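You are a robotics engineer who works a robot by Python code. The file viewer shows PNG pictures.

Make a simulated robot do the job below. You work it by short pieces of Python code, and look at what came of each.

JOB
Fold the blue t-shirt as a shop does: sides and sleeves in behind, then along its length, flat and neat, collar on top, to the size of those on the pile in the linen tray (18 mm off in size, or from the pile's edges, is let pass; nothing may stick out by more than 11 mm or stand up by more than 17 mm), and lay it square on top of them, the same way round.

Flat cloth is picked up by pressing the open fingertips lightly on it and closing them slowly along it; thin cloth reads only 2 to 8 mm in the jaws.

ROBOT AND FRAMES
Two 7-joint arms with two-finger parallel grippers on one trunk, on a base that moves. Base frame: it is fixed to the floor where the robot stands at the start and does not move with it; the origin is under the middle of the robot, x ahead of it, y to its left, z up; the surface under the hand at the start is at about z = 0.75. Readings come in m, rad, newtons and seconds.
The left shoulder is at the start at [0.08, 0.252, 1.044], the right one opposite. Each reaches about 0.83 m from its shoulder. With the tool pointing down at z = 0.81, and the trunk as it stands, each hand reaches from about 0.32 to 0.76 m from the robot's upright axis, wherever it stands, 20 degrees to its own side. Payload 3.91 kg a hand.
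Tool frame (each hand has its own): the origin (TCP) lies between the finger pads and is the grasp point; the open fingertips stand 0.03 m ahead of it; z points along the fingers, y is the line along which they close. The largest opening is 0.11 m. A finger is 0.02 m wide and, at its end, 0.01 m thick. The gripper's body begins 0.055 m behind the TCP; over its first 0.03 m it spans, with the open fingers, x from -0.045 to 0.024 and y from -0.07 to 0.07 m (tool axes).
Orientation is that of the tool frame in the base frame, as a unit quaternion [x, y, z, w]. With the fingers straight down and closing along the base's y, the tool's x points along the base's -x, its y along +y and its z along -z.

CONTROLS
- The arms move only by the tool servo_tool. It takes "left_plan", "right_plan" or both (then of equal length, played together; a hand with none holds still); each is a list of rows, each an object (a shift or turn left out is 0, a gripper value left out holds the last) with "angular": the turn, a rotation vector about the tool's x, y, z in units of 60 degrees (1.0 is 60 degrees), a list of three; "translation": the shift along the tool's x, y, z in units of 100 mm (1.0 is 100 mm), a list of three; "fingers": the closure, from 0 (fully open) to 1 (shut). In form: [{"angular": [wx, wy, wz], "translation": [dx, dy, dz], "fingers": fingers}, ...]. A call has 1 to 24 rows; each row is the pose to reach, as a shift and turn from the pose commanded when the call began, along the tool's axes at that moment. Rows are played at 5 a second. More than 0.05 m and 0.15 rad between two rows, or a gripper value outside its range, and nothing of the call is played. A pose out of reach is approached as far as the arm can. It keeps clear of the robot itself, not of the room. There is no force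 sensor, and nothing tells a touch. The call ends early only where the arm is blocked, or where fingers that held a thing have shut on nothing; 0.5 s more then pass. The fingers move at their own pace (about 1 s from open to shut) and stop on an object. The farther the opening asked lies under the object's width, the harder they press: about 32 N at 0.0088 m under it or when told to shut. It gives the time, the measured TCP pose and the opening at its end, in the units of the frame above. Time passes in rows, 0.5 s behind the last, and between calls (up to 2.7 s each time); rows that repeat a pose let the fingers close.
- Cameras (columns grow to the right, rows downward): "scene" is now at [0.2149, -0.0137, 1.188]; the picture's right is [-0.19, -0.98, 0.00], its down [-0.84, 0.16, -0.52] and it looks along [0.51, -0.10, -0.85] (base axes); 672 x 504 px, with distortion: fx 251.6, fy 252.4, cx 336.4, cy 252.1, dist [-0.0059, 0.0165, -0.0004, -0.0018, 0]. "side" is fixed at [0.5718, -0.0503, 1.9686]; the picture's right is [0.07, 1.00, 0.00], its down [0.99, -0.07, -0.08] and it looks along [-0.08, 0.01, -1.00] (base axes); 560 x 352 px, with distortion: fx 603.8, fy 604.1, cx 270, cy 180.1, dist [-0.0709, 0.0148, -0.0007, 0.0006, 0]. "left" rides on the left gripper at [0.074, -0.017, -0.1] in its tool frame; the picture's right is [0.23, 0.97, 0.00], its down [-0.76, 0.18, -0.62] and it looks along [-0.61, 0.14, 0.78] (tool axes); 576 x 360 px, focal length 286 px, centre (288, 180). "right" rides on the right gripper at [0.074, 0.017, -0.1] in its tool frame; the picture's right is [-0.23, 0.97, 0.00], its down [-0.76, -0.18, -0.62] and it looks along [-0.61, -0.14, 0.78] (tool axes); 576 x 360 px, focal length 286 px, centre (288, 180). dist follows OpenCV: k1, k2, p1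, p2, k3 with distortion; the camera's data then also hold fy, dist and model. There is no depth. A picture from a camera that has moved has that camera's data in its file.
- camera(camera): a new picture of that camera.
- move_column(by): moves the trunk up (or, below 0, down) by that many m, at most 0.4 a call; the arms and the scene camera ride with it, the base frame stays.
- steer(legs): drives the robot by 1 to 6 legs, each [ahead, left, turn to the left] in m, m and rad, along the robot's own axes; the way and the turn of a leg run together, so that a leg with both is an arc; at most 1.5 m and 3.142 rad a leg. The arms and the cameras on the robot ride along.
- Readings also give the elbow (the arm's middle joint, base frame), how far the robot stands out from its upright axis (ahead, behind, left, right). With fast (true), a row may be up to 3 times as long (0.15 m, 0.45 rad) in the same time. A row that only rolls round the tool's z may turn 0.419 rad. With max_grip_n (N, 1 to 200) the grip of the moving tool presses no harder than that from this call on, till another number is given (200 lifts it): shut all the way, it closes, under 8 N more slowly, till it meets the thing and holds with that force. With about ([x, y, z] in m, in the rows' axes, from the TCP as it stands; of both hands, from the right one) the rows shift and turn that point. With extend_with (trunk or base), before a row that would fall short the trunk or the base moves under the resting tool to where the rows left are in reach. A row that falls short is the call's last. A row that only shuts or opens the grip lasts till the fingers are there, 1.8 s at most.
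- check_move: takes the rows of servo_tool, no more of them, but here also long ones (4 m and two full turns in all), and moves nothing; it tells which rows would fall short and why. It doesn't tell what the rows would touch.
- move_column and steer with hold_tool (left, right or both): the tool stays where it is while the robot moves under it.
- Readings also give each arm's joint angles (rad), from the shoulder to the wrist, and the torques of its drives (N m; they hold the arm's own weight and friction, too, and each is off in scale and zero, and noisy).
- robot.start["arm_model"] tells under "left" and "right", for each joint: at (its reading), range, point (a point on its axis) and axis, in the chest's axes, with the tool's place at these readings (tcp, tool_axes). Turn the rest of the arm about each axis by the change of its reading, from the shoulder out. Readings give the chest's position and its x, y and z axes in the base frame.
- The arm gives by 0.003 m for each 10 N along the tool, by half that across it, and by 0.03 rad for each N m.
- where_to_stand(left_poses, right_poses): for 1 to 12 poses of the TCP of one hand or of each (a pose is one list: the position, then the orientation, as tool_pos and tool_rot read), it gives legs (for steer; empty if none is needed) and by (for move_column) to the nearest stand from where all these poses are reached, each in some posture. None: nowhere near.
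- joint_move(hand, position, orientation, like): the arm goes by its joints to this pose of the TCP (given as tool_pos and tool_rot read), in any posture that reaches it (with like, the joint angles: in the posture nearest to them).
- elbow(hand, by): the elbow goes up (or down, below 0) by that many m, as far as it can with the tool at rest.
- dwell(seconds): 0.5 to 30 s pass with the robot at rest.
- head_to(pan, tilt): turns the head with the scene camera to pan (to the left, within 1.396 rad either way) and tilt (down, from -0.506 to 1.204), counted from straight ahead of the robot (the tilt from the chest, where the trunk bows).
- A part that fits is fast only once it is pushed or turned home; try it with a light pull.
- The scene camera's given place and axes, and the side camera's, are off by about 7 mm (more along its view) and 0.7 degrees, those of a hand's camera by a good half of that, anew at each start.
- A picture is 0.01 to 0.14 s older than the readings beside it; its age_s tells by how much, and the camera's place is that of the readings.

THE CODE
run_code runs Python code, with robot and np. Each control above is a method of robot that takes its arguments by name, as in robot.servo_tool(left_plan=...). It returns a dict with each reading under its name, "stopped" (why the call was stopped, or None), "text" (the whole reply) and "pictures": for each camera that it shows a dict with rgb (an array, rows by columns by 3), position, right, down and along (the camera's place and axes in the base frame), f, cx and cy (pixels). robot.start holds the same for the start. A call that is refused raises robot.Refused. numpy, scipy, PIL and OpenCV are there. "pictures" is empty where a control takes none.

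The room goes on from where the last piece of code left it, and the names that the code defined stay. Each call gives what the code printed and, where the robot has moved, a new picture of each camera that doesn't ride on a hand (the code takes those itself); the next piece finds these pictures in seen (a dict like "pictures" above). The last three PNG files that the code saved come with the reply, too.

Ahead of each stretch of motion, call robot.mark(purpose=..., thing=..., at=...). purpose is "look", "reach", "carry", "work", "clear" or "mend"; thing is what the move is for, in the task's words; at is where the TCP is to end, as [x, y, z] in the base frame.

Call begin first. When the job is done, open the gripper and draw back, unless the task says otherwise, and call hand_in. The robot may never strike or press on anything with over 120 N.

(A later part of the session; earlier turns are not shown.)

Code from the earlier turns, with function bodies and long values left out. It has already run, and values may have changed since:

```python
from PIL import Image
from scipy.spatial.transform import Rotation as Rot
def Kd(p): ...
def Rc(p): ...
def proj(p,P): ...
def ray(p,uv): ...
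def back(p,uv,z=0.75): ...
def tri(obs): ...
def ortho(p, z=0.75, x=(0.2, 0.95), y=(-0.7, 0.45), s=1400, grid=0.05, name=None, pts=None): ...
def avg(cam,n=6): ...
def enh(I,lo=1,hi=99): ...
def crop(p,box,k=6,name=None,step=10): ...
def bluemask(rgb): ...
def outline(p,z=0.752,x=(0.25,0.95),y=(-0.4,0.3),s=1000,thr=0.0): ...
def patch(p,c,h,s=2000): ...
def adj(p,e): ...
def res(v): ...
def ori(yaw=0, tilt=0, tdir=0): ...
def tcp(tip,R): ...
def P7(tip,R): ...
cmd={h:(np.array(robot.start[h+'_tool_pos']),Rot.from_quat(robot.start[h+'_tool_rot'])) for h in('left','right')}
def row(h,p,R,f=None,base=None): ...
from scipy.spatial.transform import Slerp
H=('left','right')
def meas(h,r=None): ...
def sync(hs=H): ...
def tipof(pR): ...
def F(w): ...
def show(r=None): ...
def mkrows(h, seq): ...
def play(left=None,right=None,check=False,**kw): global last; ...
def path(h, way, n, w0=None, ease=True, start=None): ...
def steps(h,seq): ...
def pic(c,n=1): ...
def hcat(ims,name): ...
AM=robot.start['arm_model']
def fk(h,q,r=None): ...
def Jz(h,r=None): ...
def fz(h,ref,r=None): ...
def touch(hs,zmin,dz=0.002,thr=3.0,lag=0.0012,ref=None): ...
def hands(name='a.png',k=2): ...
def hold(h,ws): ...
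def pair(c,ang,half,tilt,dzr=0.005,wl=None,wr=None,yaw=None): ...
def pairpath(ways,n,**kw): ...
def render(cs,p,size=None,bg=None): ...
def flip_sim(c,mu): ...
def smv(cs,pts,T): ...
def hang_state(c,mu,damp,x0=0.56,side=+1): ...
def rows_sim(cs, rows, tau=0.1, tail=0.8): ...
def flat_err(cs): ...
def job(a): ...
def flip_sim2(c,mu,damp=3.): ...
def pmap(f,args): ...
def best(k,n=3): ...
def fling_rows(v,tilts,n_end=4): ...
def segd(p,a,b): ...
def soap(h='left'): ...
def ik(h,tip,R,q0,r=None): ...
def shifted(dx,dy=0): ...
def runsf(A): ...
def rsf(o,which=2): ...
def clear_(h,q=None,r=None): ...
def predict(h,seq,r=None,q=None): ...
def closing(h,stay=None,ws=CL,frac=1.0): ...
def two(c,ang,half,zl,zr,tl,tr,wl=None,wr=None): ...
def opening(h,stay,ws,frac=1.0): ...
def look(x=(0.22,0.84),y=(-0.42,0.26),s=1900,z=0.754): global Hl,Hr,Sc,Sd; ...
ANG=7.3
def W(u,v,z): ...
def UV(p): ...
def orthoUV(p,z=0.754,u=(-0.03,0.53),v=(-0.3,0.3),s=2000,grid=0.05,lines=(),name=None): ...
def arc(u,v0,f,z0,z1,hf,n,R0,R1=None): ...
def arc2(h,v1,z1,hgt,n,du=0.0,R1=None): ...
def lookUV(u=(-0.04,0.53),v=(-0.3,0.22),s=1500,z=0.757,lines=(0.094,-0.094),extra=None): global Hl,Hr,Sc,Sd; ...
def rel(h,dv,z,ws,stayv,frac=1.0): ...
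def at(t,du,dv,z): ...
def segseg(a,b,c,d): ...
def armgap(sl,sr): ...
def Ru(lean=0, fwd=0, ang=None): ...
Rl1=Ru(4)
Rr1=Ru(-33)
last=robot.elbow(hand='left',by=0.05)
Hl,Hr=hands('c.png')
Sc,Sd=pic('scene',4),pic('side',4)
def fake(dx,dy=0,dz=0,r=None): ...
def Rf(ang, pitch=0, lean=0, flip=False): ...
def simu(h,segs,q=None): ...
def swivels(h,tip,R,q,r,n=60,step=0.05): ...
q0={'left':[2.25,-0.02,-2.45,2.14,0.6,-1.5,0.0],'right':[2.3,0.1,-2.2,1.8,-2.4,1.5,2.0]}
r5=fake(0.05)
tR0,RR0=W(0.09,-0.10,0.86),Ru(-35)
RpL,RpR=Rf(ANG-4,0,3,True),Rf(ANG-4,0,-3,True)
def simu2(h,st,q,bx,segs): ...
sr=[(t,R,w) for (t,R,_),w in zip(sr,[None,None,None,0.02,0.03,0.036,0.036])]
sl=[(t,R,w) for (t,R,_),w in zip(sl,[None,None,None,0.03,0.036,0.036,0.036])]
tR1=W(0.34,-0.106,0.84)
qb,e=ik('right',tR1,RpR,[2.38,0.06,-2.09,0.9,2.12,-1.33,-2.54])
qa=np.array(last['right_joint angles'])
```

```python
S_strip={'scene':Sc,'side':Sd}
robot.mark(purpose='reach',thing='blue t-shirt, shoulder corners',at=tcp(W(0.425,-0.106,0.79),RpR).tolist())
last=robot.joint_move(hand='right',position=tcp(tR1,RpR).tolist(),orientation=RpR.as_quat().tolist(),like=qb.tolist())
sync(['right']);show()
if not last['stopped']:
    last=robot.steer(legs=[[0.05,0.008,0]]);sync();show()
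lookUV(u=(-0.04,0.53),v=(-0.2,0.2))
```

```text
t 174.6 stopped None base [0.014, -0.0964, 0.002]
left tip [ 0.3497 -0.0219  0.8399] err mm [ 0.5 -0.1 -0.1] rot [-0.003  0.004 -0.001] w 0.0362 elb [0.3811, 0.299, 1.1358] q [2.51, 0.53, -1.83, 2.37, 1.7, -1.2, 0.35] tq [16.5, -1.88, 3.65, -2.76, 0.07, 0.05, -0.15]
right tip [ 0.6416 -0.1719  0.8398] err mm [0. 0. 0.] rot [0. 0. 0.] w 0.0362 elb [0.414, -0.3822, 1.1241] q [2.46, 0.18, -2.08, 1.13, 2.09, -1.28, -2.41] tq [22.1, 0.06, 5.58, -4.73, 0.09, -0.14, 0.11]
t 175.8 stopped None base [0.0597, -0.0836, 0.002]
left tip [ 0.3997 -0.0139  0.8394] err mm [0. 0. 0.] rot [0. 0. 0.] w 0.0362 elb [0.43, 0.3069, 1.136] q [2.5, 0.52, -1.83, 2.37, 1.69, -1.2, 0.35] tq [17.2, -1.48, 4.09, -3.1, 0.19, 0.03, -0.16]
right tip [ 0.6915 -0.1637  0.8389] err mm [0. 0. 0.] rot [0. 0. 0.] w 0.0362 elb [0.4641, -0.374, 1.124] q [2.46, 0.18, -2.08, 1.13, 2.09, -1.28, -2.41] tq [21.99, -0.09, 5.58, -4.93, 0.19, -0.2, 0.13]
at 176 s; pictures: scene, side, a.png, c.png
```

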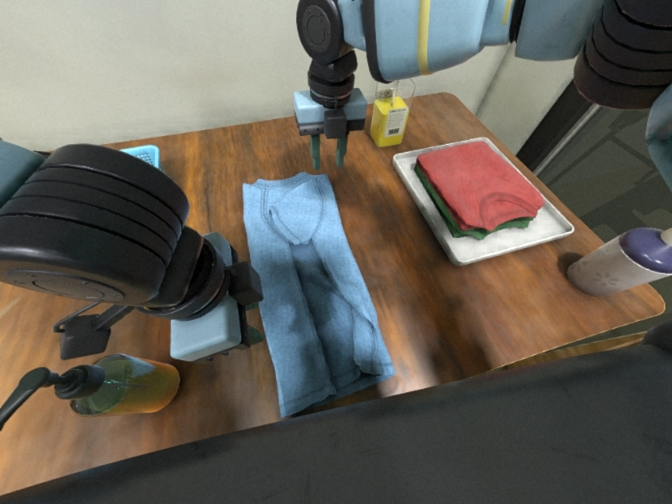

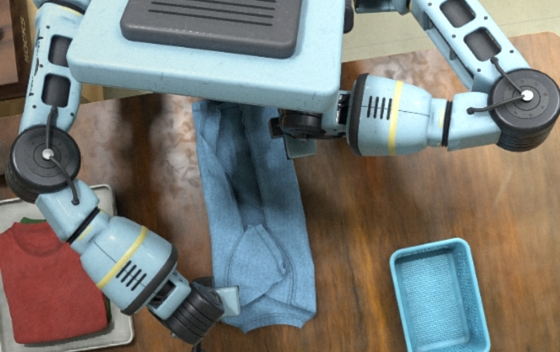

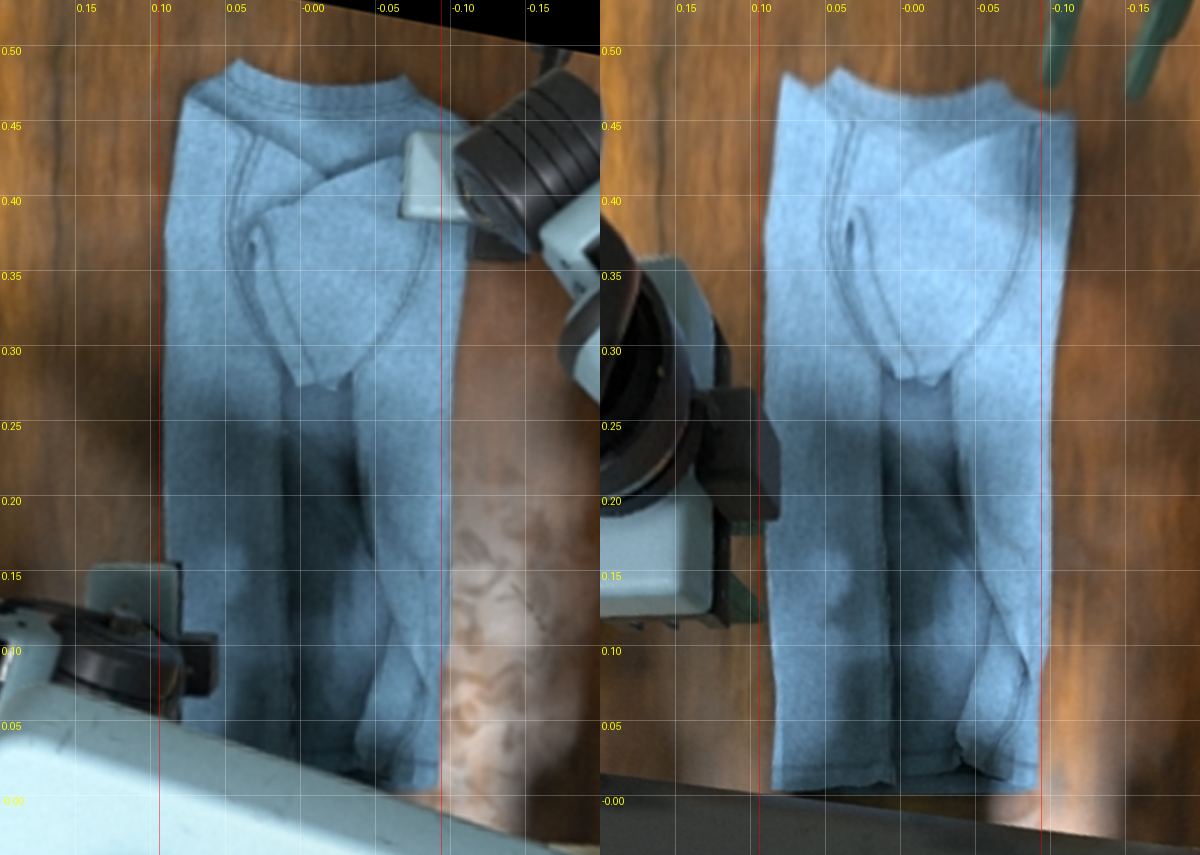

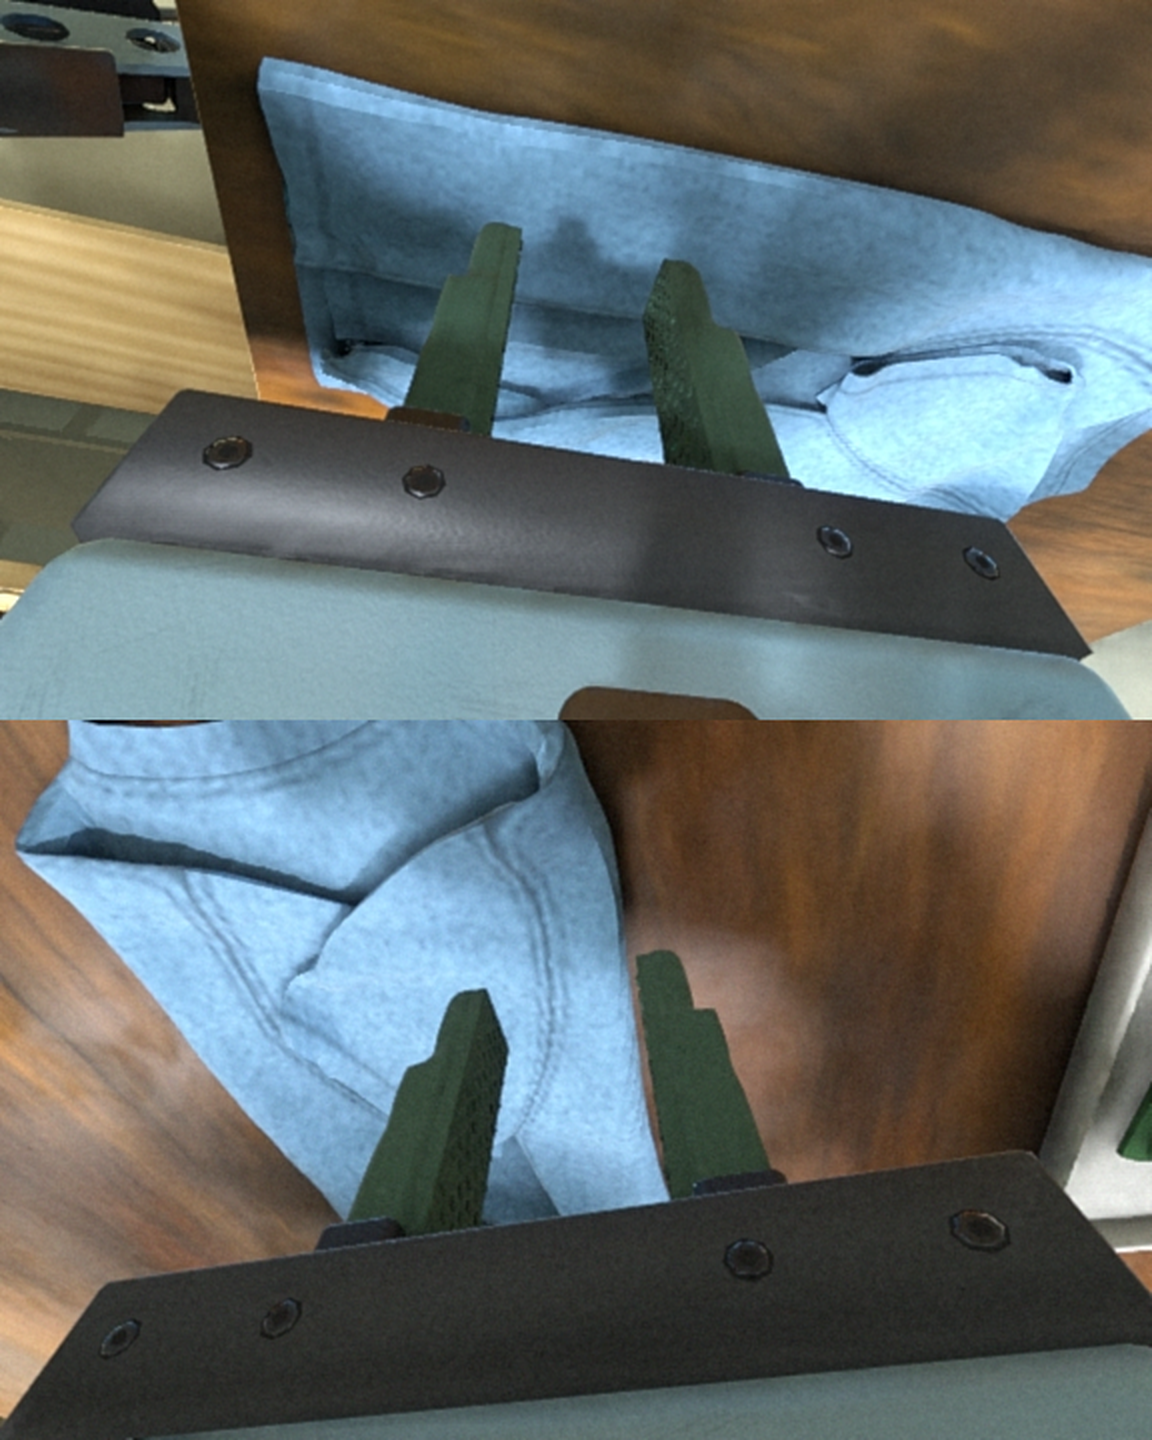

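```python
Hr_a=Hr
sl=path('left',[(W(0.30,0.095,0.845),Slerp([0,1],Rot.concatenate([cmd['left'][1],RpL]))(0.6),None),(W(0.448,0.069,0.795),RpL,None)],18)
sr=[(tipof(cmd['right']),cmd['right'][1],None)]*8+path('right',[(W(0.426,-0.107,0.795),RpR,None)],10)
for h,s in (('left',sl),('right',sr)): print(h,steps(h,s),predict(h,s))
print(armgap(sl,sr))
r=play(sl,sr,check=True)
```

```text
left (np.float64(0.024), 0.117) (array([0.163, 0.163, 0.164, 0.168, 0.173, 0.174, 0.172, 0.171, 0.168,
       0.165, 0.161, 0.156, 0.151, 0.144, 0.138, 0.132, 0.126, 0.121]), array([0.476, 0.206, 1.049]), array([ 2.21,  0.21, -1.77,  0.94,  1.76, -1.41, -2.37]), np.float64(0.0002))
right (np.float64(0.007), 0.0) (array([0.248, 0.248, 0.248, 0.248, 0.248, 0.248, 0.248, 0.248, 0.247,
       0.244, 0.242, 0.239, 0.236, 0.233, 0.23 , 0.228, 0.226, 0.224]), array([ 0.475, -0.34 ,  1.08 ]), array([ 2.32,  0.08, -2.09,  0.86,  2.08, -1.28, -2.54]), np.float64(0.0001))
[0.325 0.319 0.31  0.301 0.29  0.279 0.266 0.253 0.242 0.231 0.22  0.21
 0.202 0.195 0.19  0.185 0.182 0.181]
every row is in reach
at 176 s; pictures: scene, side
```

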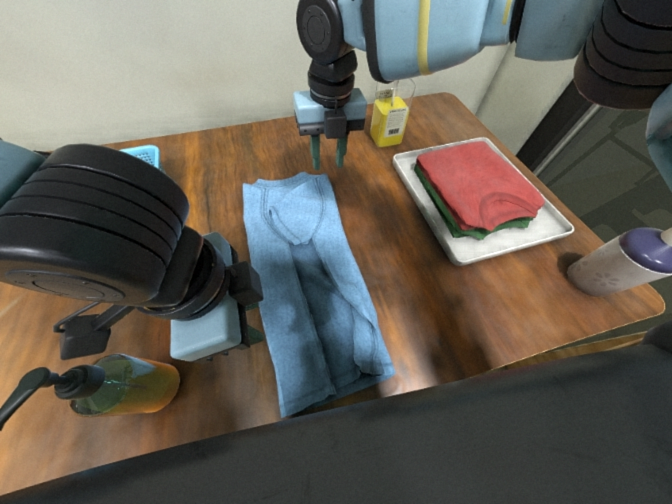

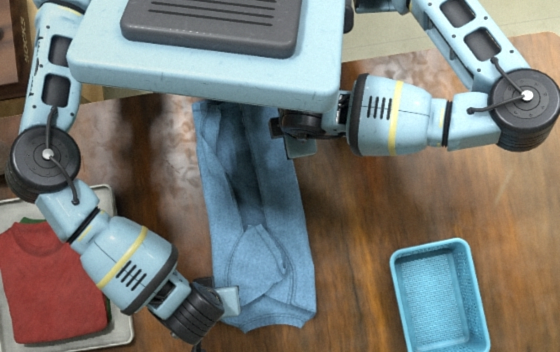

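```python
robot.mark(purpose='reach',thing='blue t-shirt, shoulder corners',at=tcp(W(0.448,0.069,0.755),RpL).tolist())
play(sl,sr);show();print(clear_('left'))
Hl,Hr=hands('c.png');Sc=pic('scene',3)
hcat([orthoUV(p,0.765,(0.36,0.52),(-0.15,0.12),2200,0.02) for p in (Hl,Hr,Sc)],'a.png')
```

```text
t 180.0 stopped None base [0.0598, -0.0835, 0.002]
left tip [0.7252 0.0155 0.7959] err mm [-0.4  0.2  0.9] rot [-0.002 -0.001  0.   ] w 0.0362 elb [0.475, 0.2059, 1.0499] q [2.2, 0.21, -1.78, 0.94, 1.76, -1.4, -2.37] tq [28.39, -0.39, 3.66, -2.35, 0.07, 0.12, -0.06]
right tip [ 0.7251 -0.1622  0.7958] err mm [-1.  -0.3  0.8] rot [ 0.004 -0.001  0.002] w 0.0362 elb [0.4742, -0.342, 1.0782] q [2.31, 0.09, -2.06, 0.86, 2.06, -1.29, -2.54] tq [23.7, -0.6, 4.34, -4.25, 0.11, -0.07, 0.22]
0.122
at 180 s; pictures: scene, side, c.png, a.png
```

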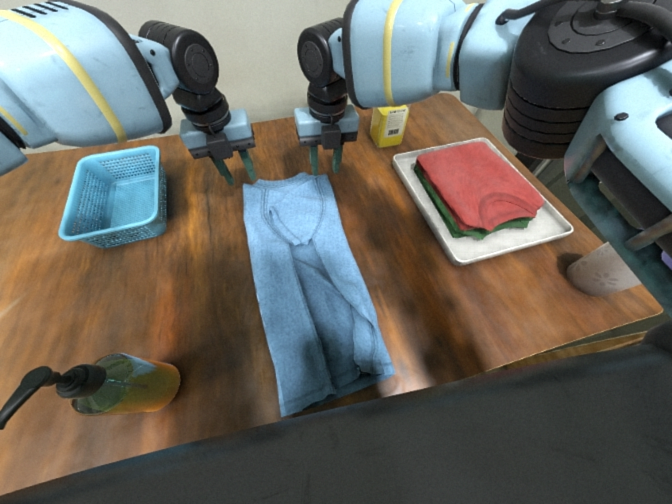

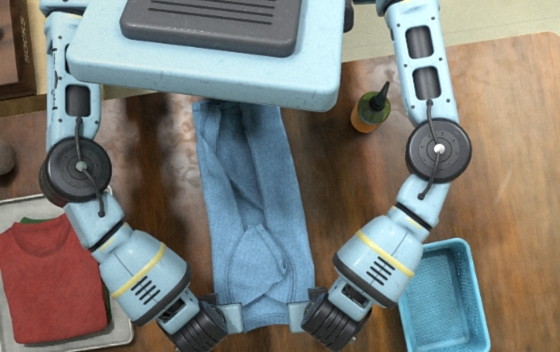

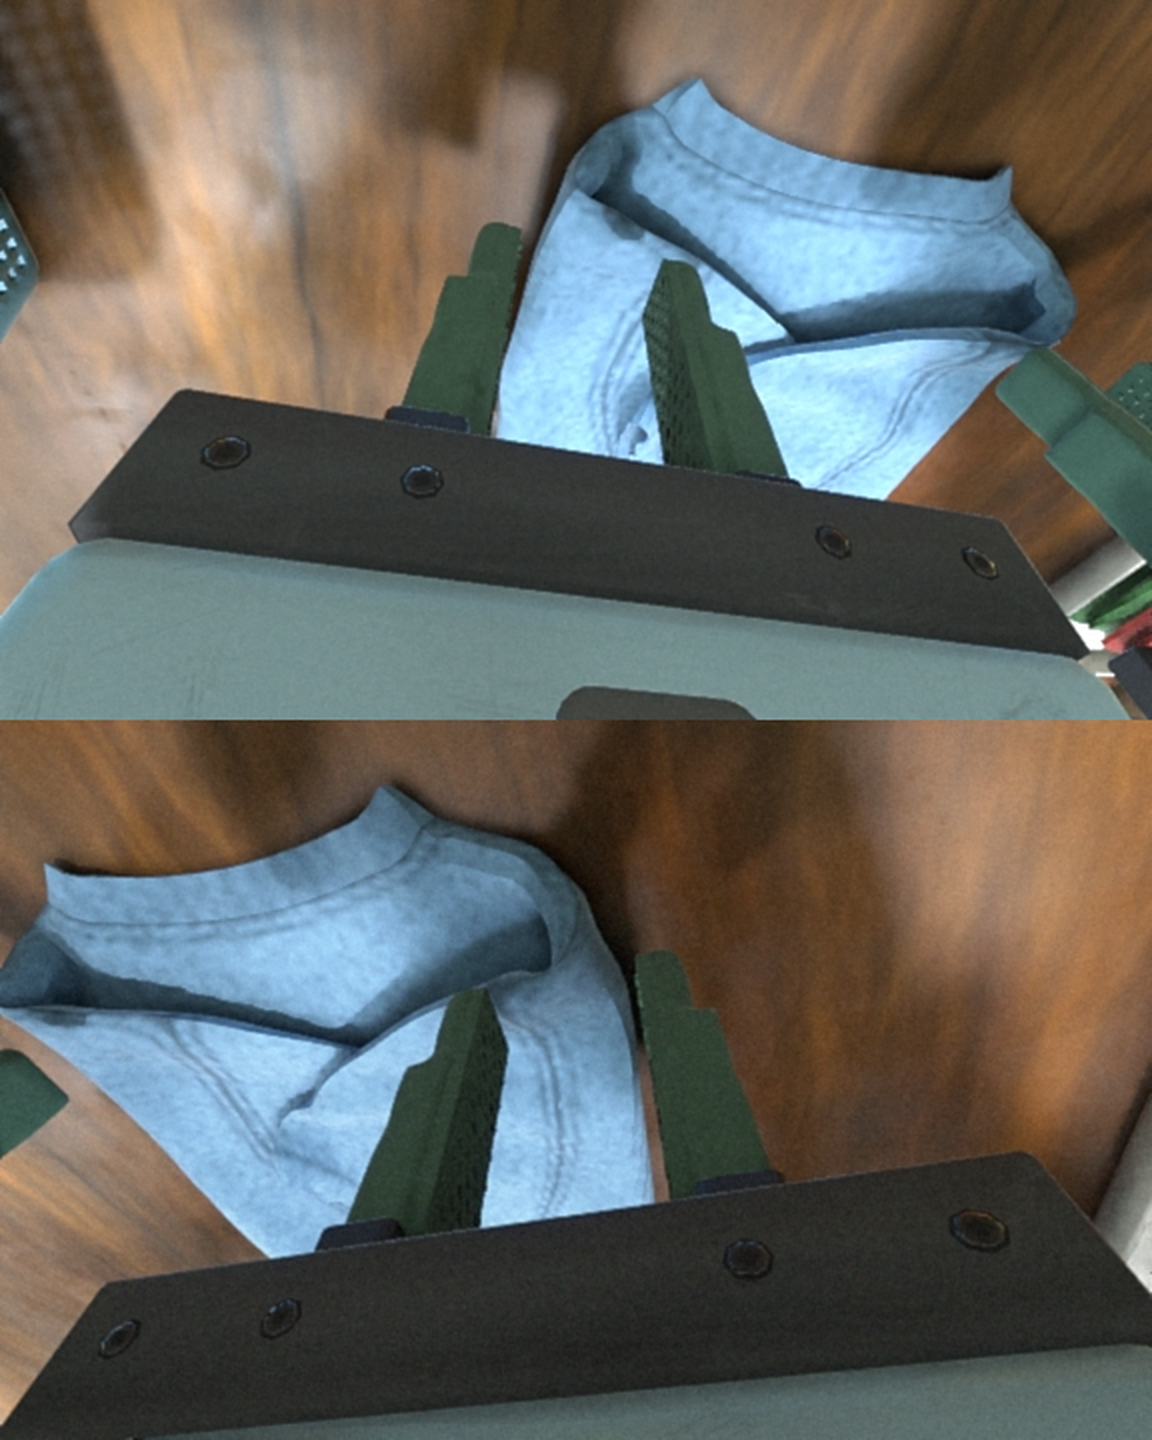

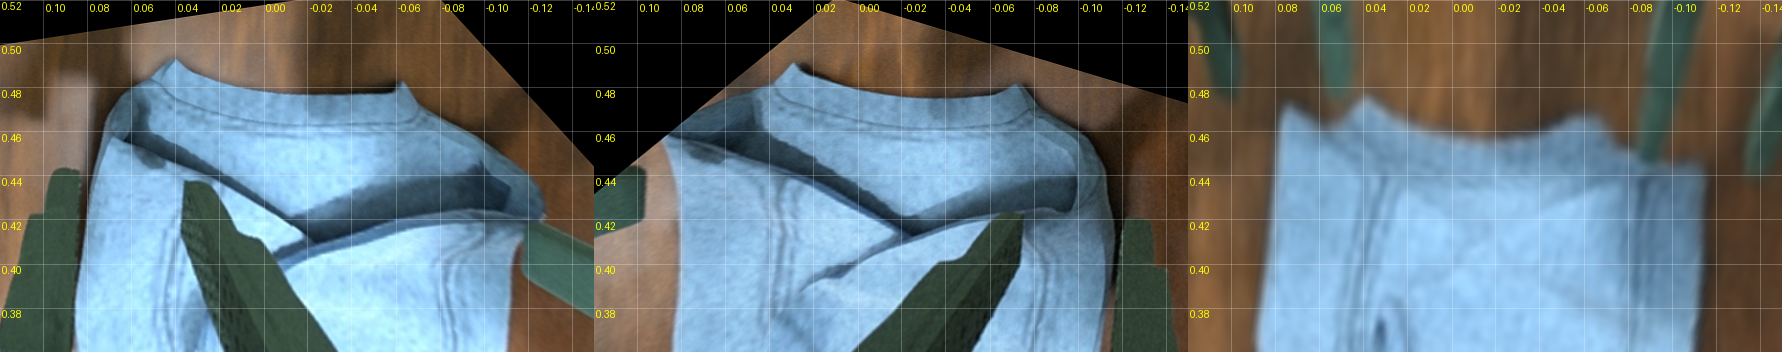

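```python
RpL,RpR=Rf(ANG-4,0,2,True),Rf(ANG-4,0,-2,True)
sl=path('left',[(W(0.448,0.077,0.778),RpL,None),(W(0.448,0.0775,0.760),RpL,None)],5)
sr=path('right',[(W(0.426,-0.1145,0.778),RpR,None),(W(0.426,-0.115,0.762),RpR,None)],5)
play(sl,sr);ref1=last;show()
touch(H,0.748,thr=3.0)
show();print(clear_('left'))
Hl,Hr=hands('c.png')
```

```text
t 181.4 stopped None base [0.0599, -0.0836, 0.002]
left tip [0.7237 0.0238 0.7607] err mm [-1.   0.1  0.7] rot [-0.001 -0.003  0.   ] w 0.0362 elb [0.4751, 0.209, 1.0321] q [2.15, 0.22, -1.79, 0.95, 1.72, -1.36, -2.37] tq [28.07, -0.28, 3.56, -2.23, 0.03, 0.04, -0.11]
right tip [ 0.7271 -0.1701  0.7629] err mm [-0.1 -0.2  0.9] rot [ 0.001 -0.001  0.004] w 0.0362 elb [0.4758, -0.3391, 1.0631] q [2.27, 0.08, -2.12, 0.84, 2.06, -1.24, -2.55] tq [23.71, -0.83, 4.33, -4.9, 0.1, -0.19, 0.14]
left z 0.7580 lag 0.5 mm  F 0.2
right z 0.7600 lag 0.1 mm  F 1.2
left z 0.7560 lag 0.5 mm  F 0.1
right z 0.7580 lag -0.1 mm  F 1.3
left z 0.7540 lag 0.6 mm  F 0.5
right z 0.7560 lag 0.3 mm  F 1.7
left z 0.7520 lag 0.9 mm  F 1.0
right z 0.7540 lag 1.5 mm  F 4.7
left z 0.7500 lag 0.6 mm  F 2.0
left z 0.7480 lag 2.1 mm  F 3.9
t 184.6 stopped None base [0.0599, -0.0836, 0.002]
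left tip [0.7237 0.0237 0.7508] err mm [-1.  -0.   2.8] rot [-0.003 -0.005  0.001] w 0.0362 elb [0.4749, 0.2081, 1.025] q [2.13, 0.22, -1.79, 0.94, 1.71, -1.35, -2.37] tq [25.54, -0.44, 3.11, -1.94, 0.06, -0.07, -0.06]
right tip [ 0.7271 -0.1699  0.7565] err mm [-0.1 -0.   2.5] rot [ 0.003 -0.003  0.002] w 0.0362 elb [0.476, -0.338, 1.0581] q [2.26, 0.07, -2.11, 0.83, 2.05, -1.23, -2.55] tq [21.04, -0.98, 3.7, -4.06, 0.17, -0.17, 0.12]
0.109
at 185 s; pictures: scene, side, c.png
```

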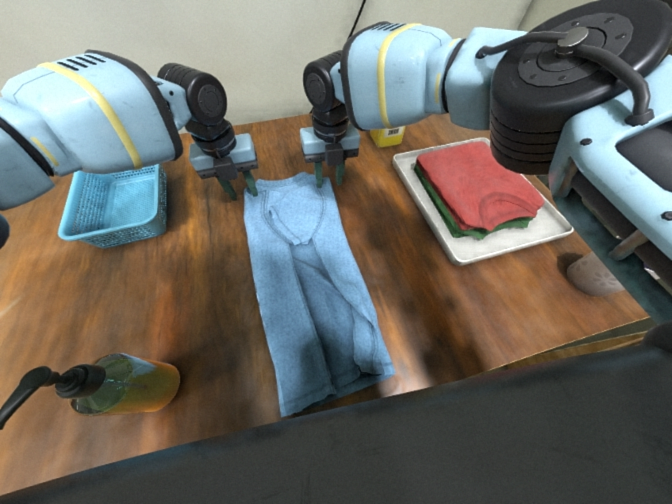

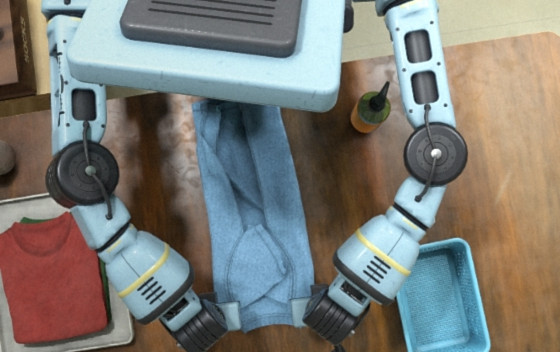

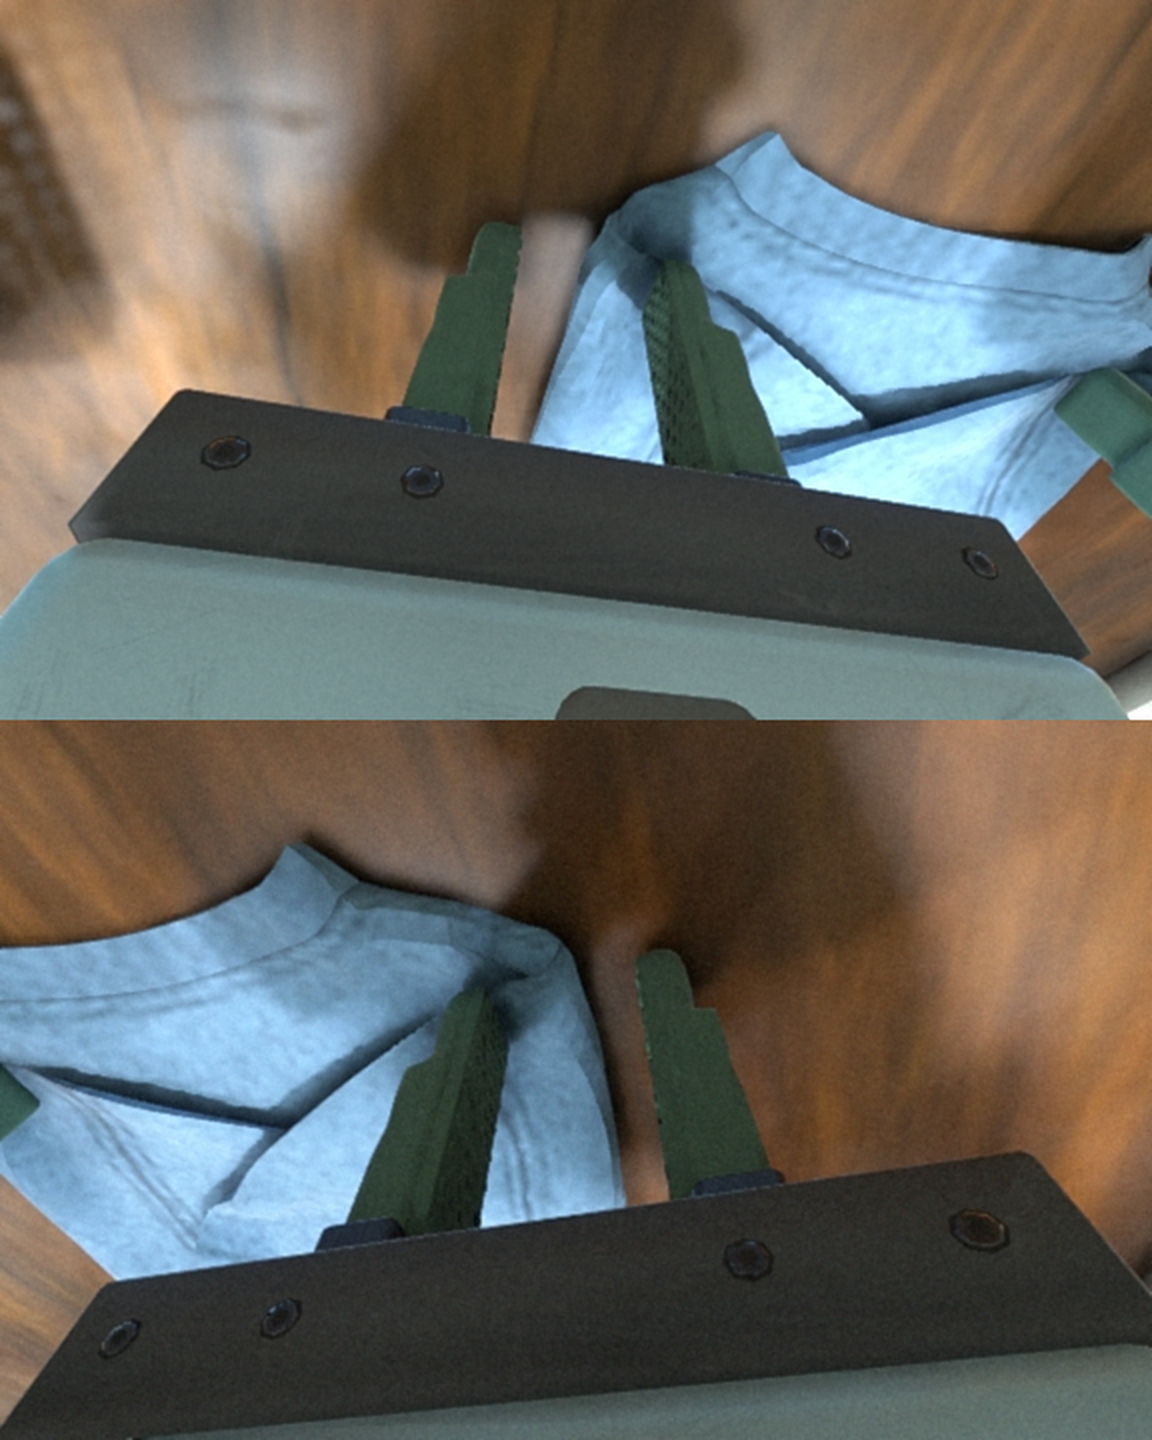

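```python
a_=np.radians(ANG-4);v4=np.array([-np.sin(a_),np.cos(a_),0])
ws=[0.031,0.025,0.019,0.013,0.0,0.0]
robot.mark(purpose='reach',thing='blue t-shirt, shoulder corners',at=tcp(W(0.448,0.062,0.75),RpL).tolist())
sl=[(t+[0,0,0.0006],R,w) for t,R,w in closing('left',-v4,ws)];sr=[(t+[0,0,0.0006],R,w) for t,R,w in closing('right',v4,ws)]
play(sl,sr);show()
Hl,Hr=hands('c.png')
```

```text
t 185.9 stopped None base [0.0599, -0.0835, 0.002]
left tip [0.7248 0.0093 0.7517] err mm [-0.6  1.5  3.1] rot [0.001 0.001 0.004] w 0.0054 elb [0.4759, 0.192, 1.024] q [2.13, 0.17, -1.78, 0.89, 1.71, -1.36, -2.37] tq [24.79, -2.37, 3.31, -2.28, 0.22, 0.19, -0.09]
right tip [ 0.7262 -0.1549  0.7572] err mm [-0.2 -1.1  2.6] rot [ 0.001 -0.005  0.   ] w 0.0051 elb [0.476, -0.3259, 1.0551] q [2.25, 0.04, -2.1, 0.8, 2.05, -1.25, -2.54] tq [20.6, -1.14, 3.63, -4.0, 0.23, 0.04, 0.11]
at 186 s; pictures: scene, side, c.png
```

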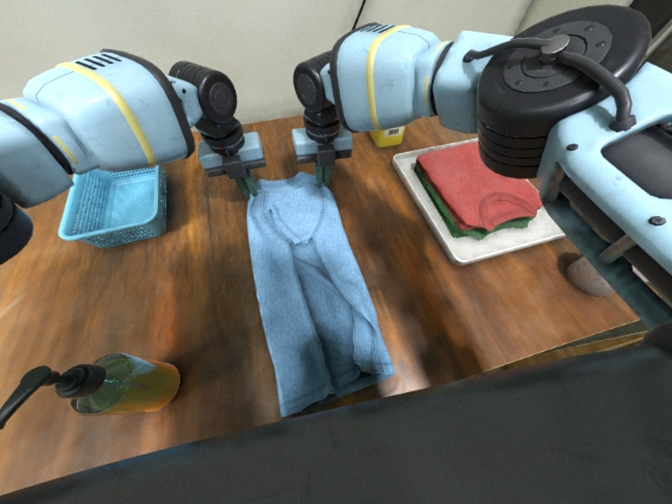

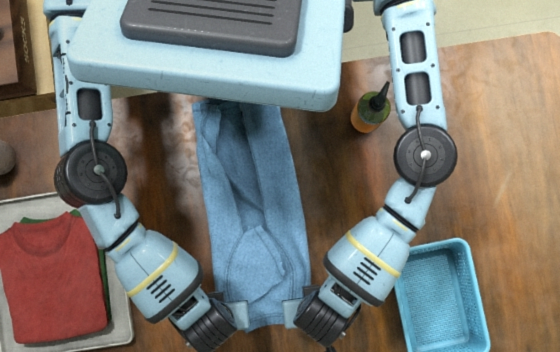

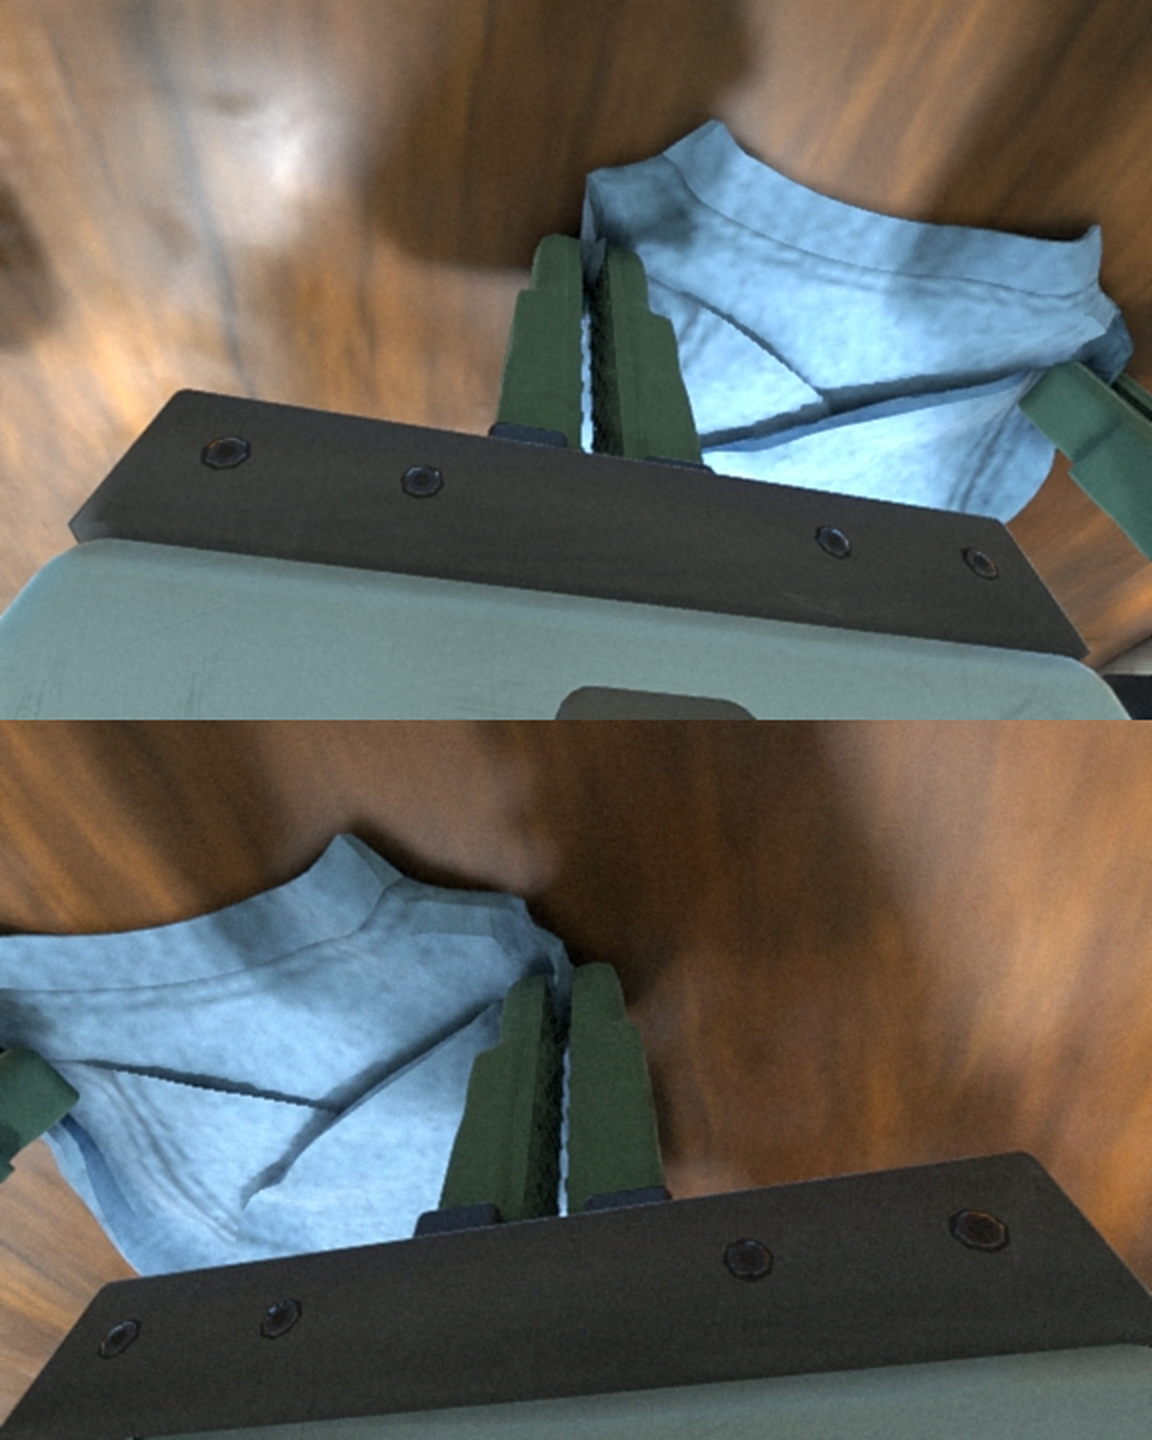

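```python
PL,PR=UV(tipof(meas('left'))),UV(tipof(meas('right')));print(PL,PR)
zc={'left':0.7505,'right':0.756}
um,vm=(PL[0]+PR[0])/2,(PL[1]+PR[1])/2;half=np.hypot(PL[0]-PR[0],PL[1]-PR[1])/2;sk0=np.degrees(np.arctan2(PL[0]-PR[0],PL[1]-PR[1]));print(um,vm,half,sk0)
def fpose(du,hh,pitch,lean=2,ex=0.0):
    k=np.clip(-du/0.41,0,1);sk=np.radians(sk0+(-2-sk0)*k);v=vm+(-0.002-vm)*k;out=[]
    for h,sg in (('left',1),('right',-1)):
        out.append((W(um+du+sg*(half+ex)*np.sin(sk),v+sg*(half+ex)*np.cos(sk),zc[h]+hh),Rf(ANG-4+4*k,pitch,sg*lean,True),None))
    return out
ways=[fpose(-0.003,0.015,2),fpose(-0.033,0.05,10),fpose(-0.076,0.10,19,3),fpose(-0.12,0.148,26,3),fpose(-0.16,0.184,31,3),fpose(-0.205,0.197,35,3)]
sl,sr=pairpath(ways,16)
for h,s in (('left',sl),('right',sr)): print(h,steps(h,s),predict(h,s))
print(armgap(sl,sr))
r=play(sl,sr,check=True)
```

```text
[0.4465 0.0631] [ 0.4269 -0.1   ]
0.4367 -0.01845 0.08213673051686439 6.852469770553788
left (np.float64(0.025), 0.056) (array([0.111, 0.117, 0.126, 0.135, 0.143, 0.151, 0.159, 0.165, 0.171,
       0.176, 0.18 , 0.184, 0.187, 0.189, 0.19 , 0.191]), array([0.415, 0.293, 1.186]), array([ 2.66,  0.48, -1.72,  2.32,  1.37, -1.49, -1.22]), np.float64(0.0))
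right (np.float64(0.024), 0.055) (array([0.235, 0.24 , 0.248, 0.26 , 0.272, 0.286, 0.298, 0.308, 0.315,
       0.321, 0.327, 0.331, 0.327, 0.324, 0.322, 0.321]), array([ 0.361, -0.478,  1.251]), array([ 2.97,  0.51, -2.04,  2.32,  1.43, -1.07, -1.42]), np.float64(0.0002))
[0.166 0.167 0.167 0.166 0.167 0.167 0.167 0.167 0.167 0.167 0.167 0.167
 0.167 0.167 0.167 0.168]
every row is in reach
at 186 s; pictures: scene, side
```

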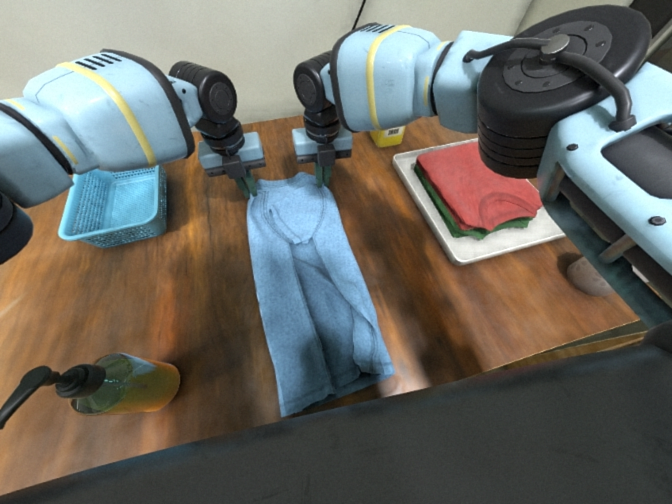

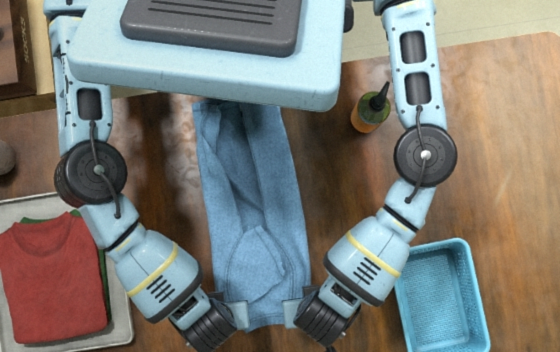

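```python
ways=[fpose(-0.003,0.015,3),fpose(-0.030,0.05,14),fpose(-0.068,0.095,27,3),fpose(-0.098,0.128,36,3)]
sl,sr=pairpath(ways,10)
for h,s in (('left',sl),('right',sr)): print(h,steps(h,s),predict(h,s))
robot.mark(purpose='work',thing='blue t-shirt, fold along its length',at=tcp(*fpose(-0.41,0.03,55)[0][:2]).tolist())
play(sl,sr);show()
Hl,Hr=hands('c.png');Sc=pic('scene',3)
Image.fromarray(Sc['rgb'][100:430,190:450]).resize((1040,1320),Image.LANCZOS).save('a.png')
```

```text
left (np.float64(0.022), 0.08) (array([0.113, 0.121, 0.129, 0.138, 0.147, 0.155, 0.161, 0.166, 0.169,
       0.171]), array([0.437, 0.297, 1.129]), array([ 2.48,  0.49, -1.88,  2.04,  1.11, -1.3 , -1.43]), np.float64(0.0))
right (np.float64(0.021), 0.08) (array([0.237, 0.243, 0.252, 0.264, 0.278, 0.293, 0.305, 0.318, 0.324,
       0.327]), array([ 0.402, -0.419,  1.234]), array([ 2.86,  0.31, -2.32,  2.01,  1.27, -0.8 , -1.41]), np.float64(0.0))
t 188.4 stopped None base [0.0599, -0.0835, 0.002]
left tip [0.6236 0.0012 0.879 ] err mm [-0.4  0.6  0.6] rot [-0.004  0.002  0.   ] w 0.0051 elb [0.4361, 0.297, 1.1321] q [2.49, 0.49, -1.89, 2.04, 1.12, -1.29, -1.42] tq [20.93, -1.91, 4.75, -3.67, -0.47, 0.02, -0.14]
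right tip [ 0.6313 -0.1631  0.885 ] err mm [-0.2  0.2  1. ] rot [ 0.004 -0.003  0.   ] w 0.0048 elb [0.424, -0.4641, 1.1682] q [2.63, 0.46, -2.04, 2.02, 1.18, -1.06, -1.53] tq [16.91, -0.77, 6.77, -4.07, -0.28, -0.23, 0.17]
at 189 s; pictures: scene, side, c.png, a.png
```

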